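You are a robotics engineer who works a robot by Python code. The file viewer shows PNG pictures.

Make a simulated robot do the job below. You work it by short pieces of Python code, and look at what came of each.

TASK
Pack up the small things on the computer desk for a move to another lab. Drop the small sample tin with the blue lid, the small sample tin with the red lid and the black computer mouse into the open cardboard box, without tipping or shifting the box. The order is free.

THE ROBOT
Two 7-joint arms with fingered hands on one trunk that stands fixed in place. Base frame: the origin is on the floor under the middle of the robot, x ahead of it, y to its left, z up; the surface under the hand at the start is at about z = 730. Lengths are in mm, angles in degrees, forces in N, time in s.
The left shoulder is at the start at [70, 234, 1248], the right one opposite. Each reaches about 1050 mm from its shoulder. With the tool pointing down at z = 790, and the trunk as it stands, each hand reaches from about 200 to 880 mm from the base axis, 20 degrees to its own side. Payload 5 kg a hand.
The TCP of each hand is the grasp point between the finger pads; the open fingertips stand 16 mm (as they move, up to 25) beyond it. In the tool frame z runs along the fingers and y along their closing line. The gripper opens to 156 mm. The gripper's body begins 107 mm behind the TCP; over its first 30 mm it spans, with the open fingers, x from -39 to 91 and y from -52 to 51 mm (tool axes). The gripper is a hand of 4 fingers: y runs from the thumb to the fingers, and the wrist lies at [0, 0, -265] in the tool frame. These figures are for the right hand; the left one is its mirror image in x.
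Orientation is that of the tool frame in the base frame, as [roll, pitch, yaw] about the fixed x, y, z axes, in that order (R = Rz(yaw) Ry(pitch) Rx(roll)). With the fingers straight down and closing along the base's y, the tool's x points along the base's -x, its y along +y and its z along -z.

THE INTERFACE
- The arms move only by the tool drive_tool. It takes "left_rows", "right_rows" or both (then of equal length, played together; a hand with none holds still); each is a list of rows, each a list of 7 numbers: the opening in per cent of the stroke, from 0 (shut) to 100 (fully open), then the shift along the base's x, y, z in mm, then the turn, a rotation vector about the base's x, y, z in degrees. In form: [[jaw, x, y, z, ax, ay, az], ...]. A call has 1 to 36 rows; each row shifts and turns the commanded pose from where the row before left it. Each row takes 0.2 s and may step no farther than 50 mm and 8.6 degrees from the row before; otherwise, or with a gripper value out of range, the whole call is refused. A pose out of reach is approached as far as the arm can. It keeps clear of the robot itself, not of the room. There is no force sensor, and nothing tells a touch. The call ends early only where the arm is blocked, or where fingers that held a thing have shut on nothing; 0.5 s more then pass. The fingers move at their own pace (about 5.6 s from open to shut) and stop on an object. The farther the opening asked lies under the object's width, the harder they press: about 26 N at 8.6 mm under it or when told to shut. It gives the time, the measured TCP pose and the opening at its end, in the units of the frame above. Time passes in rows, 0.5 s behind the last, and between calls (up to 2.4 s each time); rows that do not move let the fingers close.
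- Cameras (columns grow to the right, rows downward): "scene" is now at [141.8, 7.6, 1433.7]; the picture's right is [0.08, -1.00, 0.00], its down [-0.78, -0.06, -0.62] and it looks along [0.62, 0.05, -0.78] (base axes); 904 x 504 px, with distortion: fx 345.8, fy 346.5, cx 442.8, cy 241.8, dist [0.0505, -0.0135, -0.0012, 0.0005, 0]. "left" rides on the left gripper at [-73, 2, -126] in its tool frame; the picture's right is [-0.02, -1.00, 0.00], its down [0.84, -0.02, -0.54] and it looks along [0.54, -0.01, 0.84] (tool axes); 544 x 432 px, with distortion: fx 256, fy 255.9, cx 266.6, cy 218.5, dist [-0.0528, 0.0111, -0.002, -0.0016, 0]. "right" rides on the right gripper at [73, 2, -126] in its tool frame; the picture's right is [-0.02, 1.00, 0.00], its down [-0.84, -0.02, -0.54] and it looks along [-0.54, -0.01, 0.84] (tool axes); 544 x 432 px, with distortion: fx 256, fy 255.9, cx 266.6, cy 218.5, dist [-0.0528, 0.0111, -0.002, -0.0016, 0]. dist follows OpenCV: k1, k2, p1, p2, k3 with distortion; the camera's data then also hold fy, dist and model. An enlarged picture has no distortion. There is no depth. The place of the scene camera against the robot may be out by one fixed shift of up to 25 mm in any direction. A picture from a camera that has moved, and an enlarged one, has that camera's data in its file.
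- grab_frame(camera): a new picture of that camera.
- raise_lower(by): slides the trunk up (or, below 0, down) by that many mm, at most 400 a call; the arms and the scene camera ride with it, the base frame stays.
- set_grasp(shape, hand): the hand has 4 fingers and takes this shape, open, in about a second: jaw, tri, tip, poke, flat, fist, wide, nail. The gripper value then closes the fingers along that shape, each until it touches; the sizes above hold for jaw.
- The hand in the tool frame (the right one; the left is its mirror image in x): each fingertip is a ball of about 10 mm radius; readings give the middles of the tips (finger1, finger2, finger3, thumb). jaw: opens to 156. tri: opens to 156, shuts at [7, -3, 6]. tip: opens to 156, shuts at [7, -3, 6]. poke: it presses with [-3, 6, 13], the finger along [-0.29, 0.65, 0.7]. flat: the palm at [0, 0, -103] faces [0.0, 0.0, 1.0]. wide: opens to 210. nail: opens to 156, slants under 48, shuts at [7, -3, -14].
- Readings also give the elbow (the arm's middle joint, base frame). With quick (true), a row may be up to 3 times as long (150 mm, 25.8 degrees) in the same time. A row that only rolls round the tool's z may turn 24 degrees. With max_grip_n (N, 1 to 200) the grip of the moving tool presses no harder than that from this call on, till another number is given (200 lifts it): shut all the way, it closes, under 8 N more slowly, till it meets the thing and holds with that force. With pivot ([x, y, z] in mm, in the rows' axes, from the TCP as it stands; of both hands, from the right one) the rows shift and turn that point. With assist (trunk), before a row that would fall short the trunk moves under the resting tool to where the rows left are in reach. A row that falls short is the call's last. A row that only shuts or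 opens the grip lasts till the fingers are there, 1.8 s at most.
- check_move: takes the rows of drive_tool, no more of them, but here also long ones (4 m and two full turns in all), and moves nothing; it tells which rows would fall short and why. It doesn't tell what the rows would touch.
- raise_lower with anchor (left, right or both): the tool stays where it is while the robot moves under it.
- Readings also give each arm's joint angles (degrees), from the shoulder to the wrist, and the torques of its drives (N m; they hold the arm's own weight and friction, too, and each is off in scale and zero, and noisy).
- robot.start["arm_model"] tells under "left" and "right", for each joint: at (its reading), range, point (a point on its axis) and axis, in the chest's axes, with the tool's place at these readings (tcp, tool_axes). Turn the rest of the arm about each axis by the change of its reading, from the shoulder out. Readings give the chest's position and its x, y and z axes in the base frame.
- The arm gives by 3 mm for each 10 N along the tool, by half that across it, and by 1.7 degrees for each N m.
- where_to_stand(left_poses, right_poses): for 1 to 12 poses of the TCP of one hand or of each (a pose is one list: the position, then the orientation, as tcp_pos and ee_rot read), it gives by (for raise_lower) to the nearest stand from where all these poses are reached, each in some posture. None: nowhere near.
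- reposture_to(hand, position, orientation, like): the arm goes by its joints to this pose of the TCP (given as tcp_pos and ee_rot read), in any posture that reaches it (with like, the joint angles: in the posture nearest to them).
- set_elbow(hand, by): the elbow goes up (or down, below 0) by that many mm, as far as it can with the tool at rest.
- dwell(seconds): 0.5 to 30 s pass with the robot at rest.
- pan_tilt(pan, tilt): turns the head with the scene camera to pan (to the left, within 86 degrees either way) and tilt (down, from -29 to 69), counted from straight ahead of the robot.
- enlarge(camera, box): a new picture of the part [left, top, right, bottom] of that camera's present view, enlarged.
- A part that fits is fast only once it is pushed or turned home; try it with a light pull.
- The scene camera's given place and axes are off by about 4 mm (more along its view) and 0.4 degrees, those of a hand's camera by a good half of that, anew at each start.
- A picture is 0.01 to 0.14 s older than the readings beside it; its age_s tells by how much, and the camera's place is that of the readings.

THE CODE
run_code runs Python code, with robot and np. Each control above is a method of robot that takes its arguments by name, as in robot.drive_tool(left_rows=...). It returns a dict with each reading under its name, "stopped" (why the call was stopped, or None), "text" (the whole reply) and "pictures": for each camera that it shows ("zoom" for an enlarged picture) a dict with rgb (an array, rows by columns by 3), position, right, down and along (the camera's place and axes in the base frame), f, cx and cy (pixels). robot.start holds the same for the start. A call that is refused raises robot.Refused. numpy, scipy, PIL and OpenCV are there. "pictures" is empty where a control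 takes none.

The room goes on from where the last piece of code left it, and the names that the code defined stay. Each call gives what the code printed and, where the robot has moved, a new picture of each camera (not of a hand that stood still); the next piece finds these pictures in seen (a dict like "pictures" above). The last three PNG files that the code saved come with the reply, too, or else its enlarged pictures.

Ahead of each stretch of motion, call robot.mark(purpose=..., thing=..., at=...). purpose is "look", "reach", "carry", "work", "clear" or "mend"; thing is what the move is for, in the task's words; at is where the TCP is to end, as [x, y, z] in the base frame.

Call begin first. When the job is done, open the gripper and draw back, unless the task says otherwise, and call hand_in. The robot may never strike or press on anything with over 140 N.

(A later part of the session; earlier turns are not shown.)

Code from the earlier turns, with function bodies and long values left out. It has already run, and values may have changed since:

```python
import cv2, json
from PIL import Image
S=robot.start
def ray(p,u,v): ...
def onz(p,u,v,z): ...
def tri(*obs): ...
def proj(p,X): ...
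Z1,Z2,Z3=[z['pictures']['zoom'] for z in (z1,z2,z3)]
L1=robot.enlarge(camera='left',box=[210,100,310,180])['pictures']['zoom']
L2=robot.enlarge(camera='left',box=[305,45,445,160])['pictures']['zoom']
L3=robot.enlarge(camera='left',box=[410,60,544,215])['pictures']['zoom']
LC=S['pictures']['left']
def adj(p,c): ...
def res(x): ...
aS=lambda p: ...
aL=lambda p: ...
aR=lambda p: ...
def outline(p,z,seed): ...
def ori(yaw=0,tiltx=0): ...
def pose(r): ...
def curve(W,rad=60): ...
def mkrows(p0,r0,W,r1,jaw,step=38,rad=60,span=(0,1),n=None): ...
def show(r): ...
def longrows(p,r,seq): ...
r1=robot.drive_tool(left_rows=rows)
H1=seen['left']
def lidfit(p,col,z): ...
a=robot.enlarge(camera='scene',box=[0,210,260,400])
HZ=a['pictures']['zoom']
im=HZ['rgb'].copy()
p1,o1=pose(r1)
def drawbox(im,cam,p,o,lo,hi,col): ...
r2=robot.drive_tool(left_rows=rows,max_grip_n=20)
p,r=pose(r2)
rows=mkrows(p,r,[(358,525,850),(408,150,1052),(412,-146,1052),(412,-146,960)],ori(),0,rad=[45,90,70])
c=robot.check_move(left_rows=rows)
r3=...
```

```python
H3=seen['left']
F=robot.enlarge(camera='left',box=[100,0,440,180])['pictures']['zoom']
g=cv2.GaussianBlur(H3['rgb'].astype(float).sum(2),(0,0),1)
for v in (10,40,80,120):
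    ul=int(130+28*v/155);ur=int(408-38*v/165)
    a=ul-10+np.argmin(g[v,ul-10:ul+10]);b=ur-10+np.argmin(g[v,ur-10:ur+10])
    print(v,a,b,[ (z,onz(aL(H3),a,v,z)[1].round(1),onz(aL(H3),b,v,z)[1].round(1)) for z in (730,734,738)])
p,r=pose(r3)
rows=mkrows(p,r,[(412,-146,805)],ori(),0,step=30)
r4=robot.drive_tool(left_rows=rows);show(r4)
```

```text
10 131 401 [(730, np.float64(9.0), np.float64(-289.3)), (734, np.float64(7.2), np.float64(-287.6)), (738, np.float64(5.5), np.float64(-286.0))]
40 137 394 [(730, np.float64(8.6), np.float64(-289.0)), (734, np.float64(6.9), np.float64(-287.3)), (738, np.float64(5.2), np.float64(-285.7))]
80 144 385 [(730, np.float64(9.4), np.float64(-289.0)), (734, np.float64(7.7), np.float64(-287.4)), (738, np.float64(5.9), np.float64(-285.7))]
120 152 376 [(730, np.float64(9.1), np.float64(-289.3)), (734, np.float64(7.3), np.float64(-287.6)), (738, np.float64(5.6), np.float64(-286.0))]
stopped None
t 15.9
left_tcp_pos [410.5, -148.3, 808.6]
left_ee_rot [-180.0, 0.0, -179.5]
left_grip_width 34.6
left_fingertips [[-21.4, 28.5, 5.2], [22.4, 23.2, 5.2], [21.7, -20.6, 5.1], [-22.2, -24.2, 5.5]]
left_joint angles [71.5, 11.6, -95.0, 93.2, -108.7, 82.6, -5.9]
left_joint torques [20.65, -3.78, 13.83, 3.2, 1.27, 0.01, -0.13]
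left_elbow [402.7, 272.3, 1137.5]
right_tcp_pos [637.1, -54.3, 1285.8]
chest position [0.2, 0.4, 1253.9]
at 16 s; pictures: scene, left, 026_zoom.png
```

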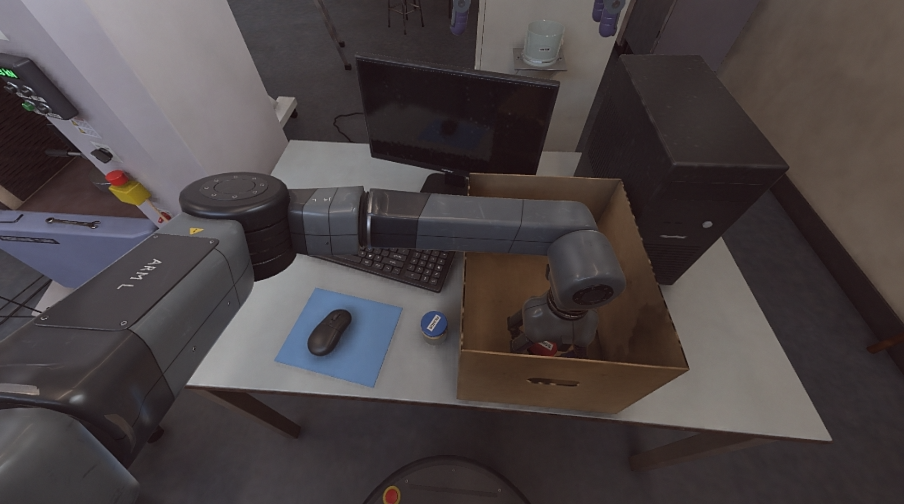

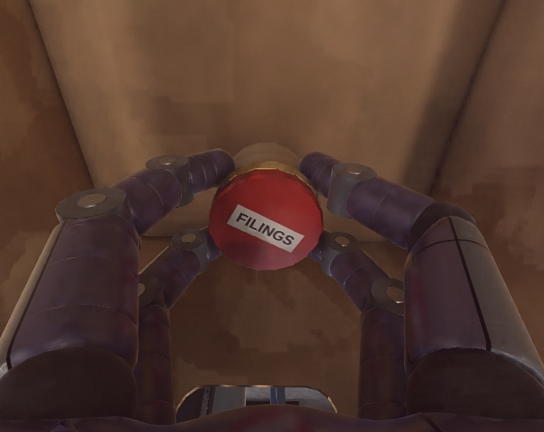

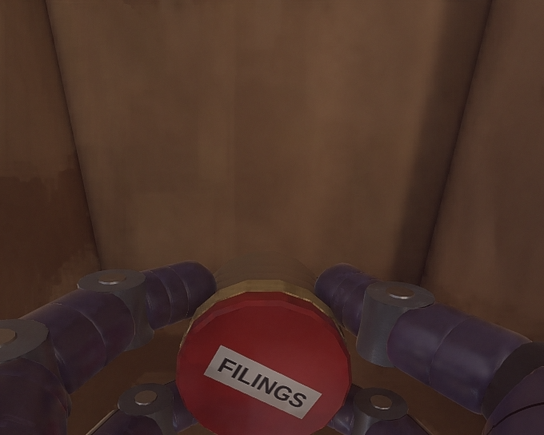

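```python
H4=seen['left']
print(H3['position'],H4['position'])
def edges(H,ls,rs,vs):
    g=cv2.GaussianBlur(H['rgb'].astype(float).sum(2),(0,0),1);out=[]
    for v in vs:
        e=[]
        for (u0,u1,v1) in (ls,rs):
            u=int(u0+(u1-u0)*v/v1);a=u-8+np.argmin(g[v,u-8:u+8])
            y0,y1,y2=g[v,a-1:a+2];e.append(a+.5*(y0-y2)/(y0-2*y1+y2))
        out.append((v,*e))
    return out
E3=edges(H3,(130,158,155),(404,368,165),range(10,140,10));E4=edges(H4,(26,88,180),(506,432,190),range(10,170,10))
for z in (730,733,736,739,742):
    print(z,[np.median([[onz(H,a,v,z)[1],onz(H,b,v,z)[1],onz(H,a,v,z)[1]-onz(H,b,v,z)[1]] for v,a,b in E],0) for H,E in ((H3,E3),(H4,E4))])
print(onz(H4,160,237,735),onz(H4,370,241,735))
```

```text
[ 486.6 -143.4 1084.6] [ 483.7 -145.3  934.6]
730 [array([   9., -291.,  300.]), array([   8.3, -295.3,  303.5])]
733 [array([   7.7, -289.7,  297.5]), array([   6. , -293.1,  299.1])]
736 [array([   6.4, -288.5,  295. ]), array([   3.8, -290.9,  294.6])]
739 [array([   5.1, -287.2,  292.4]), array([   1.5, -288.7,  290.2])]
742 [array([   3.9, -286. ,  289.9]), array([  -0.7, -286.5,  285.7])]
[328.5 -45.  735. ] [ 330.4 -253.2  735. ]
at 16 s; pictures: none, as the robot has not moved
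```

```python
CMD=[np.array([411.3,-147.8,808.2]),ori()]
def go(W,o,jaw,extra=[],check=True,grip=None,**k):
    rows=mkrows(CMD[0],CMD[1],W,o,jaw,**k)+extra
    if check:
        c=robot.check_move(left_rows=rows)
        if 'every row' not in c['text']:
            print(c['text']);return None
    kw={'max_grip_n':grip} if grip else {}
    r=robot.drive_tool(left_rows=rows,**kw);CMD[0]=np.array(W[-1],float);CMD[1]=o;print('rows',len(rows));show(r);return r
r5=go([(411.3,-147.8,768.5)],ori(),0,n=5)
robot.mark(purpose='clear',thing='small sample tin with the red lid',at=[411,-148,1030])
r6=robot.drive_tool(left_rows=[[42,0,0,0,0,0,0]]);show(r6)
```

```text
rows 5
stopped None
t 17.4
left_tcp_pos [411.3, -147.0, 768.2]
left_ee_rot [-180.0, 0.0, -179.5]
left_grip_width 34.5
left_fingertips [[-21.4, 28.5, 5.2], [22.4, 23.2, 5.2], [21.7, -20.6, 5.1], [-22.2, -24.2, 5.5]]
left_joint angles [68.9, 10.6, -97.3, 90.0, -111.0, 79.3, -6.9]
left_joint torques [20.44, -3.37, 13.09, 4.23, 1.19, 0.0, -0.14]
left_elbow [396.4, 265.8, 1124.4]
right_tcp_pos [637.1, -54.3, 1285.8]
chest position [0.2, 0.4, 1253.9]
stopped None
t 18.6
left_tcp_pos [411.4, -147.1, 768.2]
left_ee_rot [-180.0, 0.0, -179.5]
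left_grip_width 64.8
left_fingertips [[-22.1, 42.1, 6.1], [22.4, 41.9, 6.6], [22.0, -41.9, 5.6], [-23.4, -42.1, 6.6]]
left_joint angles [68.9, 10.6, -97.3, 89.9, -111.0, 79.3, -6.9]
left_joint torques [20.44, -3.27, 12.84, 3.77, 1.22, 0.06, -0.21]
left_elbow [396.4, 265.8, 1124.4]
right_tcp_pos [637.1, -54.2, 1285.8]
chest position [0.2, 0.4, 1253.9]
at 19 s; pictures: scene, left
```

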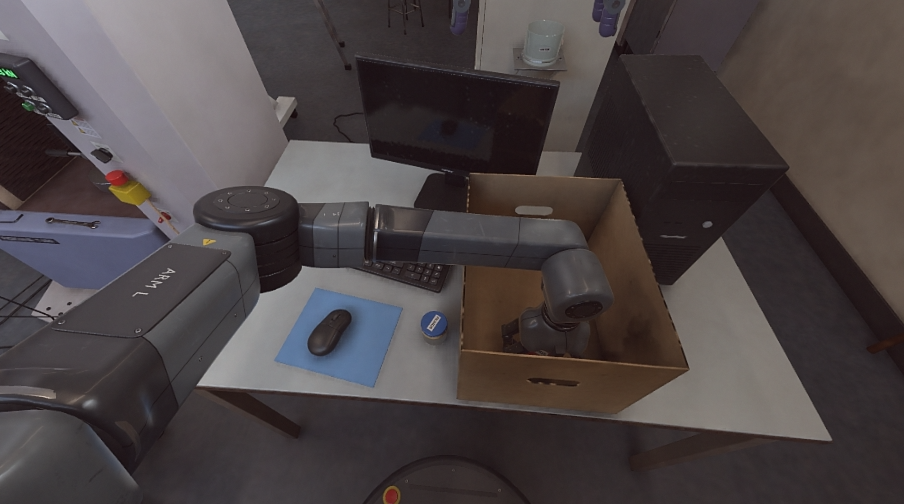

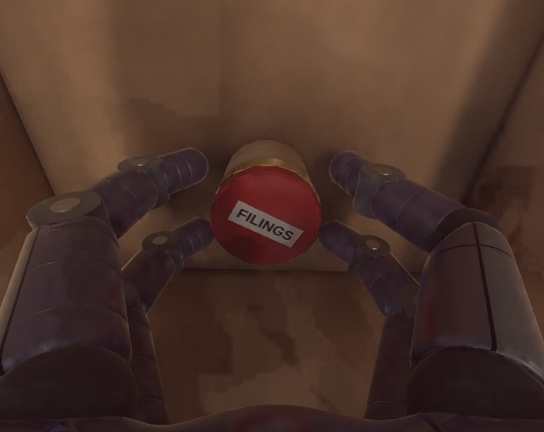

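```python
H6=seen['left']
r7=go([(411.3,-147.8,1030)],ori(),42,step=42)
robot.mark(purpose='reach',thing='black computer mouse',at=[436,283,755])
r8=go([(425,170,1045),(436,283,900),(436,283,835)],ori(-20),58,rad=[90,30],step=42)
```

```text
rows 10
stopped None
t 21.0
left_tcp_pos [411.7, -144.8, 1030.6]
left_ee_rot [-180.0, 0.0, -179.5]
left_grip_width 65.1
left_fingertips [[-22.1, 42.1, 6.1], [22.4, 41.9, 6.6], [22.0, -41.9, 5.6], [-23.4, -42.1, 6.6]]
left_joint angles [85.6, 11.7, -80.6, 98.7, -93.0, 99.0, -3.1]
left_joint torques [21.14, -0.94, 13.58, -0.64, 1.3, 0.18, -0.25]
left_elbow [421.4, 274.1, 1233.6]
right_tcp_pos [637.0, -54.2, 1285.8]
chest position [0.1, 0.4, 1253.9]
rows 17
stopped None
t 24.8
left_tcp_pos [435.5, 284.2, 836.4]
left_ee_rot [179.8, -0.1, 160.2]
left_grip_width 90.0
left_fingertips [[-21.9, 53.7, 6.2], [21.5, 55.3, 5.5], [21.5, -55.0, 5.9], [-21.9, -54.6, 6.2]]
left_joint angles [64.8, 80.9, -84.9, 119.9, -103.7, 75.1, -69.2]
left_joint torques [12.11, 6.4, 11.56, 2.62, 1.19, 0.01, -0.14]
left_elbow [153.2, 576.6, 1218.9]
right_tcp_pos [636.6, -54.2, 1286.2]
chest position [-0.1, 0.6, 1253.4]
at 25 s; pictures: scene, left
```

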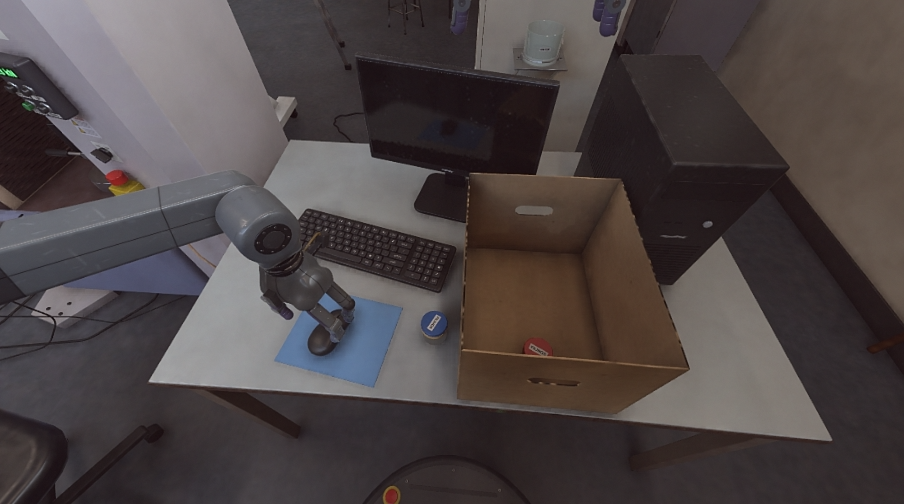

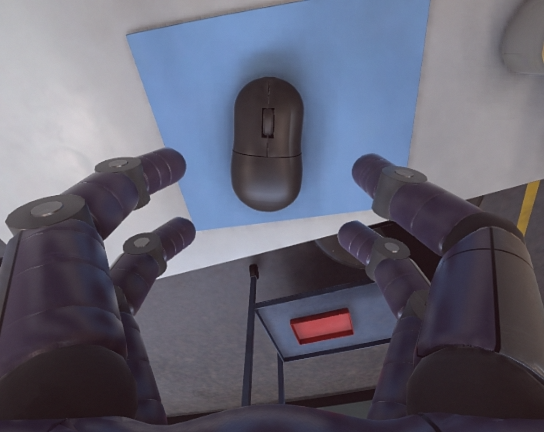

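```python
H8=seen['left'];p,o=pose(r8)
print('seam',tri((H8,267,156),(aS(Z2),298,196),(aL(L2),238,255)),'pad',onz(H8,127,35,732))
for z in (745,752):
    P,rect=outline(H8,z,(267,180));print(z,rect)
    T=o.inv().apply(np.c_[P,np.full(len(P),z)]-p)
    print(' x range',T[:,0].min(),T[:,0].max())
    for x0 in (-40,-30,-22,-10,0,10,22,30,40):
        m=abs(T[:,0]-x0)<2;print('  ',x0,T[m,1].min().round(1),T[m,1].max().round(1))
print('red lid in box',tri((H6,265.5,223),(aS(seen['scene']),538.5,350)))
robot.enlarge(camera='left',box=[190,60,350,225]);
```

```text
seam (array([442.1, 281.9, 772. ]), [0.9, 0.7, 0.4]) pad [550.7 356.4 732. ]
745 ((435.81585693359375, 286.05950927734375), (62.30552673339844, 116.91106414794922), 73.21025848388672)
 x range -58.43655002141313 58.452246711701726
   -40 -26.8 25.4
   -30 -27.6 26.6
   -22 -27.6 26.9
   -10 -27.7 28.3
   0 -28.8 29.6
   10 -29.7 31.0
   22 -30.8 31.5
   30 -30.6 31.1
   40 -29.3 29.5
752 ((438.04095458984375, 285.2403564453125), (60.292903900146484, 113.1345443725586), 73.2102279663086)
 x range -58.90217975354003 54.21079128100725
   -40 -26.0 25.4
   -30 -26.7 25.8
   -22 -26.7 26.2
   -10 -26.3 27.5
   0 -28.0 28.8
   10 -28.9 30.2
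   22 -30.0 29.9
   30 -29.6 30.1
   40 -26.8 26.0
red lid in box (array([ 414.2, -147.9,  791.1]), [0.3, 0.3])
at 25 s; pictures: 038_zoom.png
```

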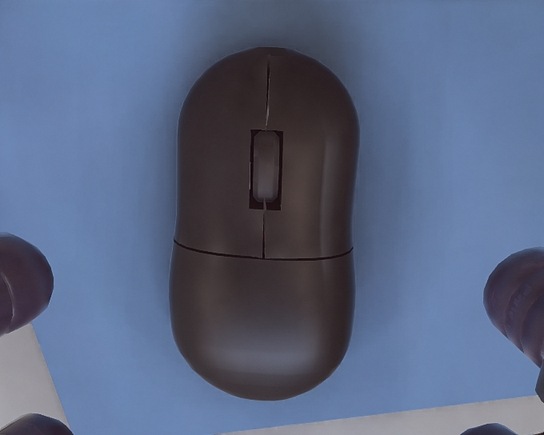

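```python
r9=go([(436.5,283.2,751.5)],ori(-20),58,n=6,extra=[[0,0,0,0,0,0,0]],grip=16)
```

```text
rows 7
stopped None
t 28.4
left_tcp_pos [436.3, 284.3, 750.6]
left_ee_rot [179.9, -0.1, 160.2]
left_grip_width 52.0
left_fingertips [[-21.7, 35.2, 5.2], [22.2, 37.9, 6.2], [21.6, -36.7, 6.4], [-22.2, -32.5, 6.9]]
left_joint angles [58.5, 75.5, -88.1, 113.1, -109.6, 67.2, -68.4]
left_joint torques [13.06, 6.89, 11.58, 2.96, 1.24, 0.08, -0.21]
left_elbow [172.7, 562.9, 1192.4]
right_tcp_pos [636.8, -54.3, 1286.1]
chest position [0.2, 0.6, 1253.4]
at 28 s; pictures: scene, left
```

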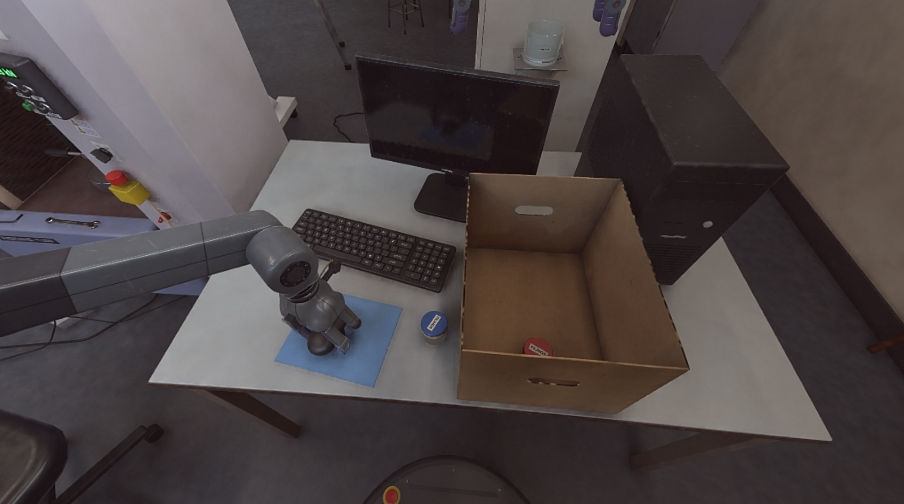

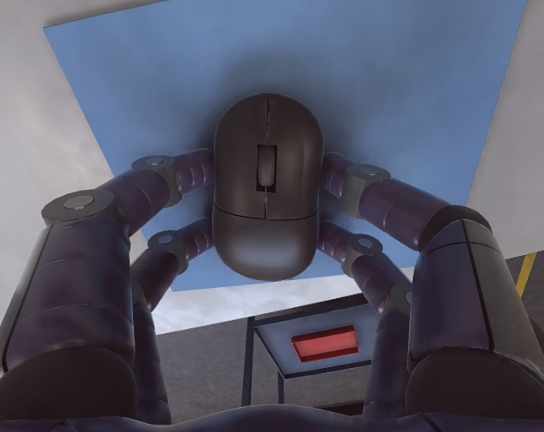

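```python
def intool(H,r,u,v,x):
    p,o=pose(r);a,d=ray(H,u,v);a=o.inv().apply(a-p);d=o.inv().apply(d);return a+d*(x-a[0])/d[0]
H9=seen['left']
print('52',intool(H9,r9,69,200,-34),intool(H9,r9,42,210,-34))
print('65',intool(H6,r6,66,204,-34),intool(H6,r6,26,215,-34))
print('90',intool(H8,r8,45,208,-34),intool(H8,r8,6,222,-34))
print('156',intool(LC,S,36,215,-34))
```

```text
52 [-34.   63.4 -58.3] [-34.   67.6 -64.7]
65 [-34.   60.5 -60.9] [-34.   67.9 -67.5]
90 [-34.   66.2 -62.7] [-34.   71.6 -70.3]
156 [-34.   65.5 -67. ]
at 28 s; pictures: none, as the robot has not moved
```

```python
robot.mark(purpose='carry',thing='black computer mouse',at=[545,-118,755])
r10=go([(436.5,283.2,850),(450,130,1044),(460,-118,1044),(545,-118,880),(545,-118,795)],ori(-20),0,rad=[45,80,65,40])
```

```text
rows 25
stopped None
t 33.9
left_tcp_pos [545.6, -117.3, 795.5]
left_ee_rot [179.9, -0.1, 160.2]
left_grip_width 52.0
left_fingertips [[-21.7, 35.2, 5.2], [22.2, 37.9, 6.2], [21.6, -36.7, 6.4], [-22.2, -32.5, 6.9]]
left_joint angles [71.3, 11.8, -91.1, 75.2, -106.7, 80.8, -44.9]
left_joint torques [24.55, -3.2, 13.2, 2.57, 1.24, 0.03, -0.22]
left_elbow [402.8, 274.3, 1136.9]
right_tcp_pos [636.8, -54.5, 1286.1]
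chest position [0.8, 0.5, 1250.6]
at 34 s; pictures: scene, left
```

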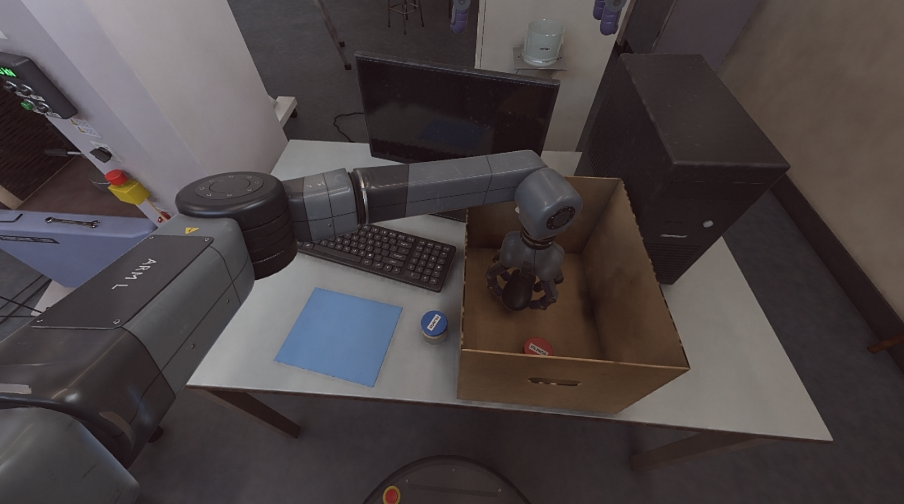

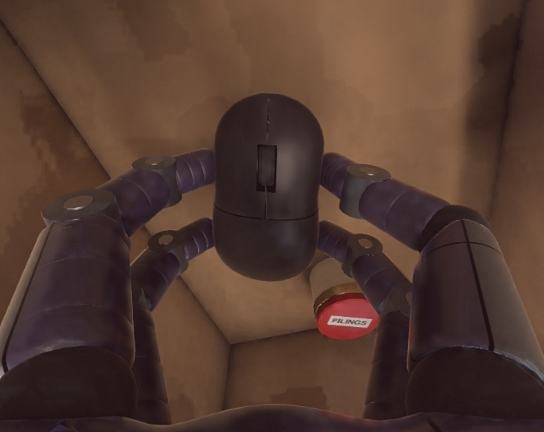

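```python
H10=seen['left']
print('red lid',tri((H6,265.5,223),(H10,348.5,321.5)))
r11=go([(545,-118,754.5)],ori(-20),0,n=5)
robot.mark(purpose='clear',thing='black computer mouse',at=[465,-118,1030])
r12=robot.drive_tool(left_rows=[[52,0,0,0,0,0,0]]);show(r12)
```

```text
red lid (array([ 414.3, -147.6,  791.1]), [0.2, 0.2])
rows 5
stopped None
t 35.3
left_tcp_pos [544.7, -117.4, 753.6]
left_ee_rot [179.8, -0.1, 160.2]
left_grip_width 52.0
left_fingertips [[-21.7, 35.2, 5.2], [22.2, 37.9, 6.2], [21.6, -36.7, 6.4], [-22.2, -32.5, 6.9]]
left_joint angles [68.6, 10.7, -92.8, 71.9, -108.3, 77.5, -46.0]
left_joint torques [24.47, -2.94, 12.83, 3.42, 1.24, 0.03, -0.19]
left_elbow [396.7, 267.8, 1121.2]
right_tcp_pos [636.9, -54.6, 1286.1]
chest position [0.8, 0.4, 1250.6]
stopped None
t 36.4
left_tcp_pos [545.0, -117.3, 754.6]
left_ee_rot [179.9, 0.0, 160.2]
left_grip_width 80.4
left_fingertips [[-22.0, 48.7, 5.7], [21.8, 51.0, 5.8], [22.1, -50.0, 4.7], [-21.9, -49.8, 6.1]]
left_joint angles [68.7, 10.7, -92.8, 71.9, -108.3, 77.5, -46.0]
left_joint torques [24.08, -2.73, 12.4, 3.0, 1.25, 0.06, -0.19]
left_elbow [396.0, 266.9, 1120.7]
right_tcp_pos [636.8, -54.5, 1286.1]
chest position [0.8, 0.5, 1250.6]
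at 36 s; pictures: scene, left
```

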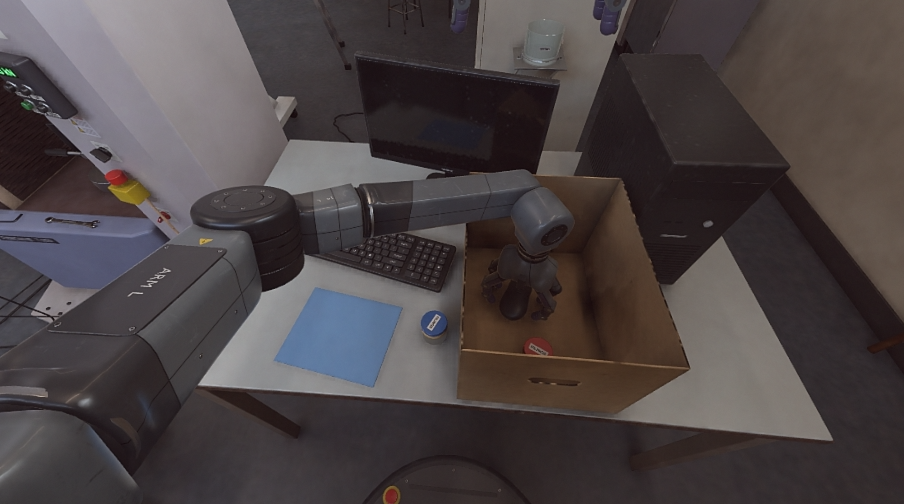

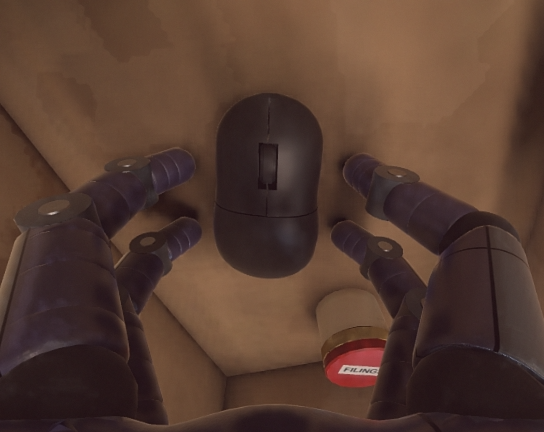

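```python
r13=go([(545,-118,860),(465,-118,1032)],ori(30),52,step=42,span=(0.25,1),rad=45)
if r13:
    robot.mark(purpose='reach',thing='small sample tin with the blue lid',at=[457.5,61,760])
    t8=np.tan(np.radians(8))
    r14=go([(457.5,61+285*t8,1045),(457.5,61+80*t8,840)],ori(90,-8),50,rad=50,span=(0,0.5),step=38)
```

```text
rows 12
stopped None
t 39.2
left_tcp_pos [464.2, -117.2, 1033.2]
left_ee_rot [179.9, 0.1, -149.7]
left_grip_width 80.8
left_fingertips [[-22.3, 50.3, 6.3], [21.8, 51.0, 5.8], [22.1, -50.0, 4.7], [-21.9, -49.8, 6.1]]
left_joint angles [82.7, 15.2, -77.0, 95.2, -96.3, 101.7, 18.9]
left_joint torques [22.63, -1.39, 13.58, 0.01, 1.3, 0.22, -0.26]
left_elbow [418.0, 297.3, 1217.2]
right_tcp_pos [637.5, -54.8, 1285.3]
chest position [-0.3, 0.1, 1252.9]
rows 18
stopped None
t 43.3
left_tcp_pos [457.1, 73.1, 839.3]
left_ee_rot [179.9, -8.1, -89.8]
left_grip_width 76.9
left_fingertips [[-21.7, 47.4, 6.1], [22.2, 48.3, 6.1], [22.5, -47.8, 6.5], [-22.5, -47.9, 6.0]]
left_joint angles [59.9, 52.7, -78.2, 114.0, -107.4, 79.0, 60.0]
left_joint torques [17.15, 3.32, 12.43, 4.29, 1.36, -0.11, -0.17]
left_elbow [280.0, 497.4, 1139.1]
right_tcp_pos [637.7, -54.5, 1285.2]
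chest position [0.0, 0.4, 1252.8]
at 43 s; pictures: scene, left
```

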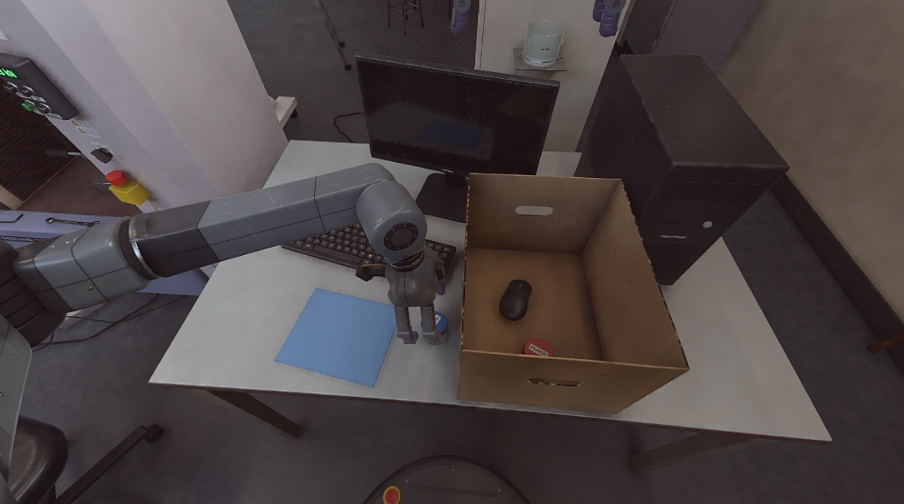

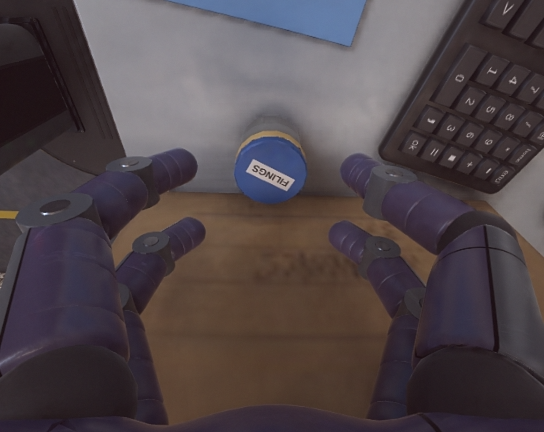

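```python
H14=seen['left']
print(onz(H14,270,175.3,784.5),tri((H14,270,175.3),(aS(Z2),682,189),(aL(L3),299.5,144.5)))
print('wall',onz(H14,200,193,730),onz(H14,340,198,730),'kb',onz(H14,379,150,742))
```

```text
[458.5  59.7 784.5] (array([458.1,  60.1, 784.7]), [0.4, 0.4, 0.1])
wall [385.9   2.2 730. ] [537.    0.8 730. ] kb [556.4  63.7 742. ]
at 43 s; pictures: none, as the robot has not moved
```

```python
r15=go([(458.5,60.2,760.5)],ori(90,-8),50,n=6,extra=[[0,0,0,0,0,0,0]],grip=20)
```

```text
rows 7
stopped None
t 47.0
left_tcp_pos [458.8, 60.1, 760.5]
left_ee_rot [179.9, -8.1, -89.8]
left_grip_width 35.3
left_fingertips [[-21.6, 25.6, 6.0], [21.9, 23.5, 5.1], [22.6, -25.7, 5.2], [-22.2, -26.0, 6.1]]
left_joint angles [54.8, 48.4, -81.6, 107.3, -113.4, 72.9, 59.0]
left_joint torques [18.16, 2.35, 11.97, 5.39, 1.38, -0.02, -0.2]
left_elbow [282.5, 473.5, 1108.9]
right_tcp_pos [637.8, -54.4, 1285.2]
chest position [0.1, 0.5, 1252.8]
at 47 s; pictures: scene, left
```

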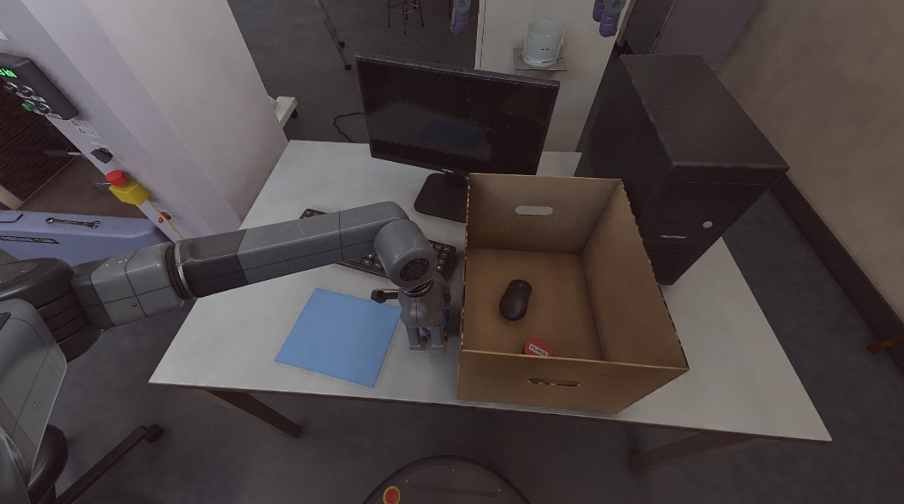

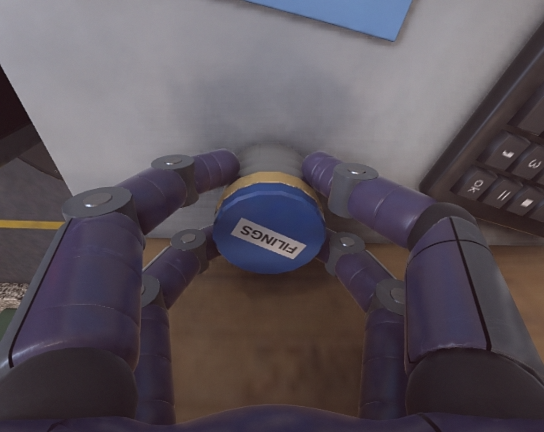

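```python
H15=seen['left'];print('lid',onz(H15,268.5,238,784.5))
robot.mark(purpose='carry',thing='small sample tin with the blue lid',at=[525,-220,766])
r16=go([(458.5,98,1052),(460,-150,1052),(525,-220,900),(525,-220,800)],ori(90,-8),0,rad=[48,70,45])
```

```text
lid [459.2  61.5 784.5]
rows 24
stopped None
t 52.3
left_tcp_pos [522.9, -217.3, 800.0]
left_ee_rot [179.8, -8.1, -89.8]
left_grip_width 35.4
left_fingertips [[-21.7, 24.4, 6.3], [21.9, 23.5, 5.1], [22.6, -25.7, 5.2], [-22.6, -25.9, 4.4]]
left_joint angles [67.1, 3.2, -87.1, 69.7, -108.7, 76.3, 66.9]
left_joint torques [24.31, -4.63, 12.88, 4.4, 1.3, -0.22, -0.14]
left_elbow [395.8, 220.6, 1119.0]
right_tcp_pos [637.8, -54.5, 1285.2]
chest position [0.1, 0.3, 1252.9]
at 52 s; pictures: scene, left
```

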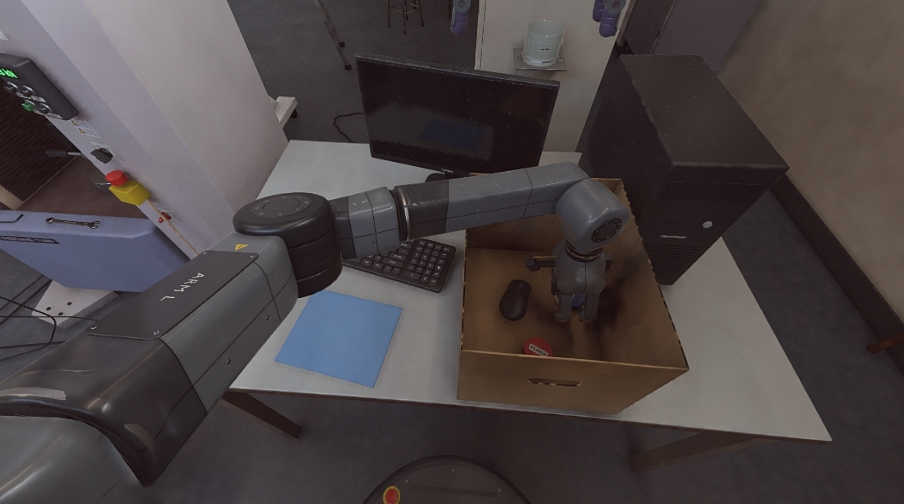

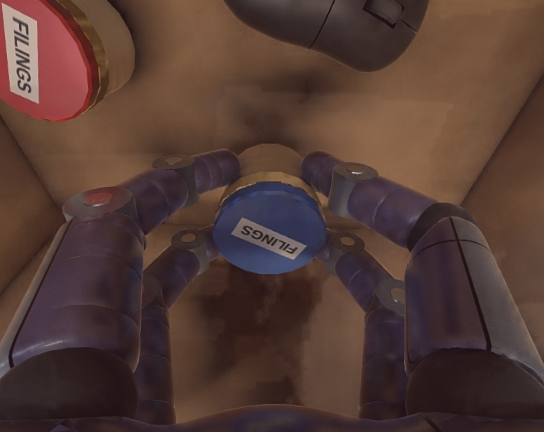

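```python
r17=go([(525,-220,765.5)],ori(90,-8),0,n=5)
robot.mark(purpose='clear',thing='small sample tin with the blue lid',at=[450,170,1075])
r18=robot.drive_tool(left_rows=[[45,0,0,0,0,0,0]]);show(r18)
```

```text
rows 5
stopped None
t 53.8
left_tcp_pos [523.7, -217.5, 765.2]
left_ee_rot [179.8, -8.1, -89.8]
left_grip_width 35.4
left_fingertips [[-21.9, 24.3, 5.4], [21.9, 23.5, 5.1], [22.6, -25.7, 5.2], [-22.6, -25.9, 4.4]]
left_joint angles [65.0, 2.2, -88.4, 66.5, -109.9, 73.6, 65.5]
left_joint torques [23.76, -5.7, 12.52, 4.87, 1.34, -0.12, -0.17]
left_elbow [389.3, 216.0, 1107.4]
right_tcp_pos [637.8, -54.6, 1285.3]
chest position [0.1, 0.2, 1252.9]
stopped None
t 55.1
left_tcp_pos [523.7, -217.4, 765.7]
left_ee_rot [179.9, -8.1, -89.8]
left_grip_width 70.0
left_fingertips [[-21.9, 44.0, 6.2], [21.9, 43.8, 6.1], [21.5, -43.0, 6.1], [-21.2, -44.4, 5.9]]
left_joint angles [65.0, 2.2, -88.4, 66.6, -109.9, 73.6, 65.5]
left_joint torques [23.41, -4.99, 11.92, 4.09, 1.31, -0.07, -0.22]
left_elbow [389.3, 216.0, 1107.4]
right_tcp_pos [637.7, -54.6, 1285.2]
chest position [0.0, 0.3, 1252.9]
at 55 s; pictures: scene, left
```

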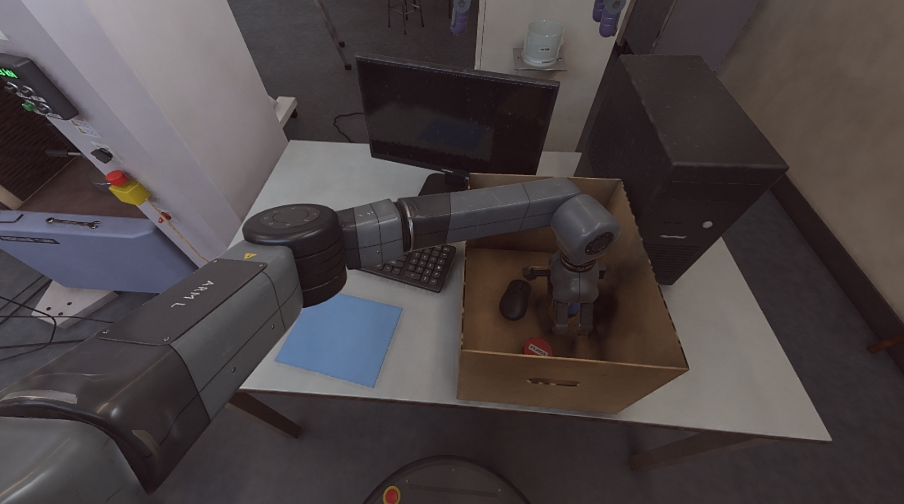

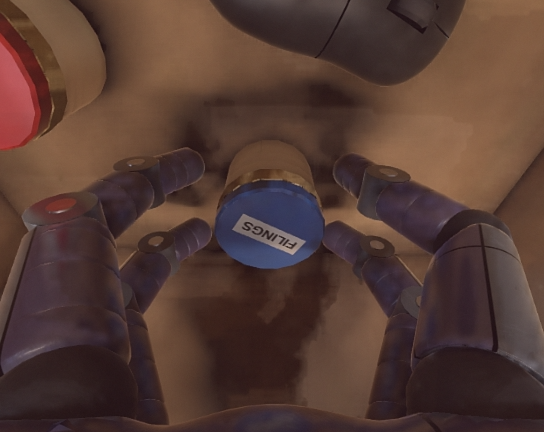

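```python
r19=go([(525,-220,890),(460,-150,1050),(450,170,1075)],ori(90,-8),lambda q:45 if q[2]<900 else 100,rad=[45,70],step=42)
E=robot.enlarge(camera='scene',box=[420,140,720,440])['pictures']['zoom']
im=E['rgb'].copy()
for X in [(328.9,4,730),(328.6,3.6,982),(699,3.9,982),(698.1,-293.6,983.5),(329.5,-295.5,982),(328.1,-293.8,730)]:
    cv2.circle(im,tuple(proj(aS(E),np.array(X,float))[0].round().astype(int)),5,(0,255,0),1)
Image.fromarray(im).save('end.png')
```

```text
rows 18
stopped None
t 59.1
left_tcp_pos [448.6, 173.2, 1076.6]
left_ee_rot [179.9, -8.2, -89.8]
left_grip_width 155.2
left_fingertips [[-21.4, 87.8, 6.7], [21.7, 87.9, 5.7], [21.9, -87.9, 5.9], [-21.4, -86.7, 6.2]]
left_joint angles [72.6, 68.4, -60.0, 121.4, -83.1, 98.7, 52.9]
left_joint torques [15.79, 2.77, 11.6, -1.81, 1.23, 0.02, -0.15]
left_elbow [223.8, 550.6, 1223.2]
right_tcp_pos [637.6, -54.3, 1286.3]
chest position [-0.3, 0.6, 1253.3]
at 59 s; pictures: scene, left, end.png
```

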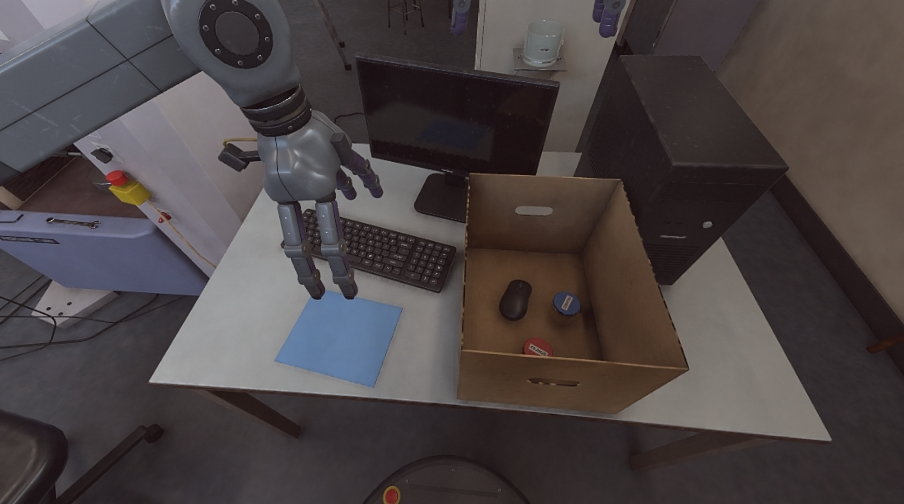

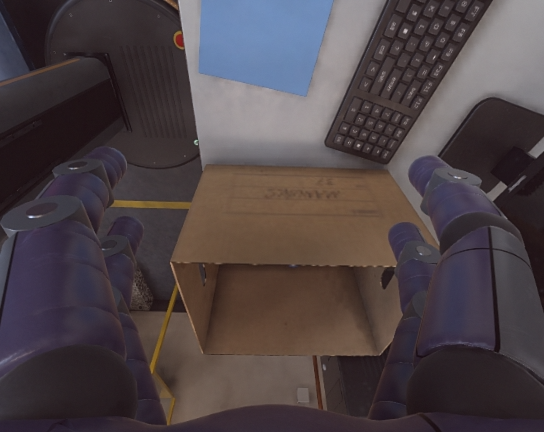

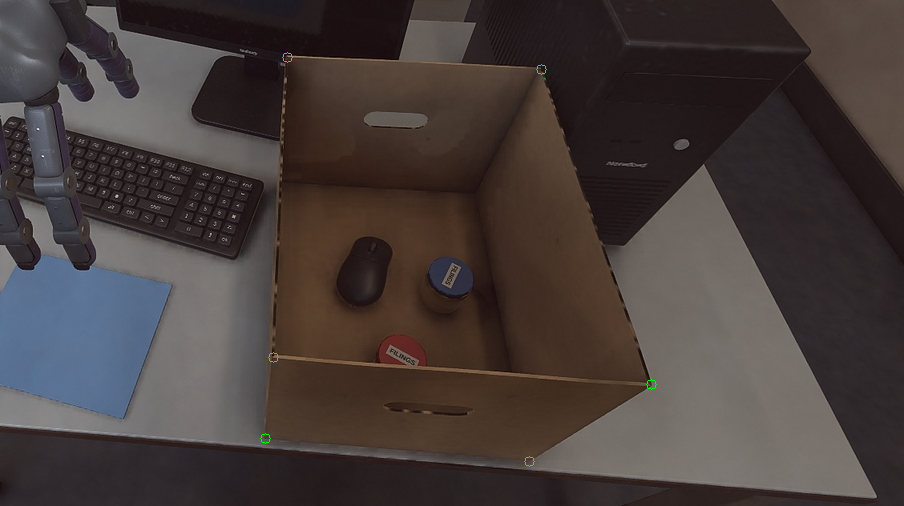

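Request:
hand_in()

```text
Handed in.
```

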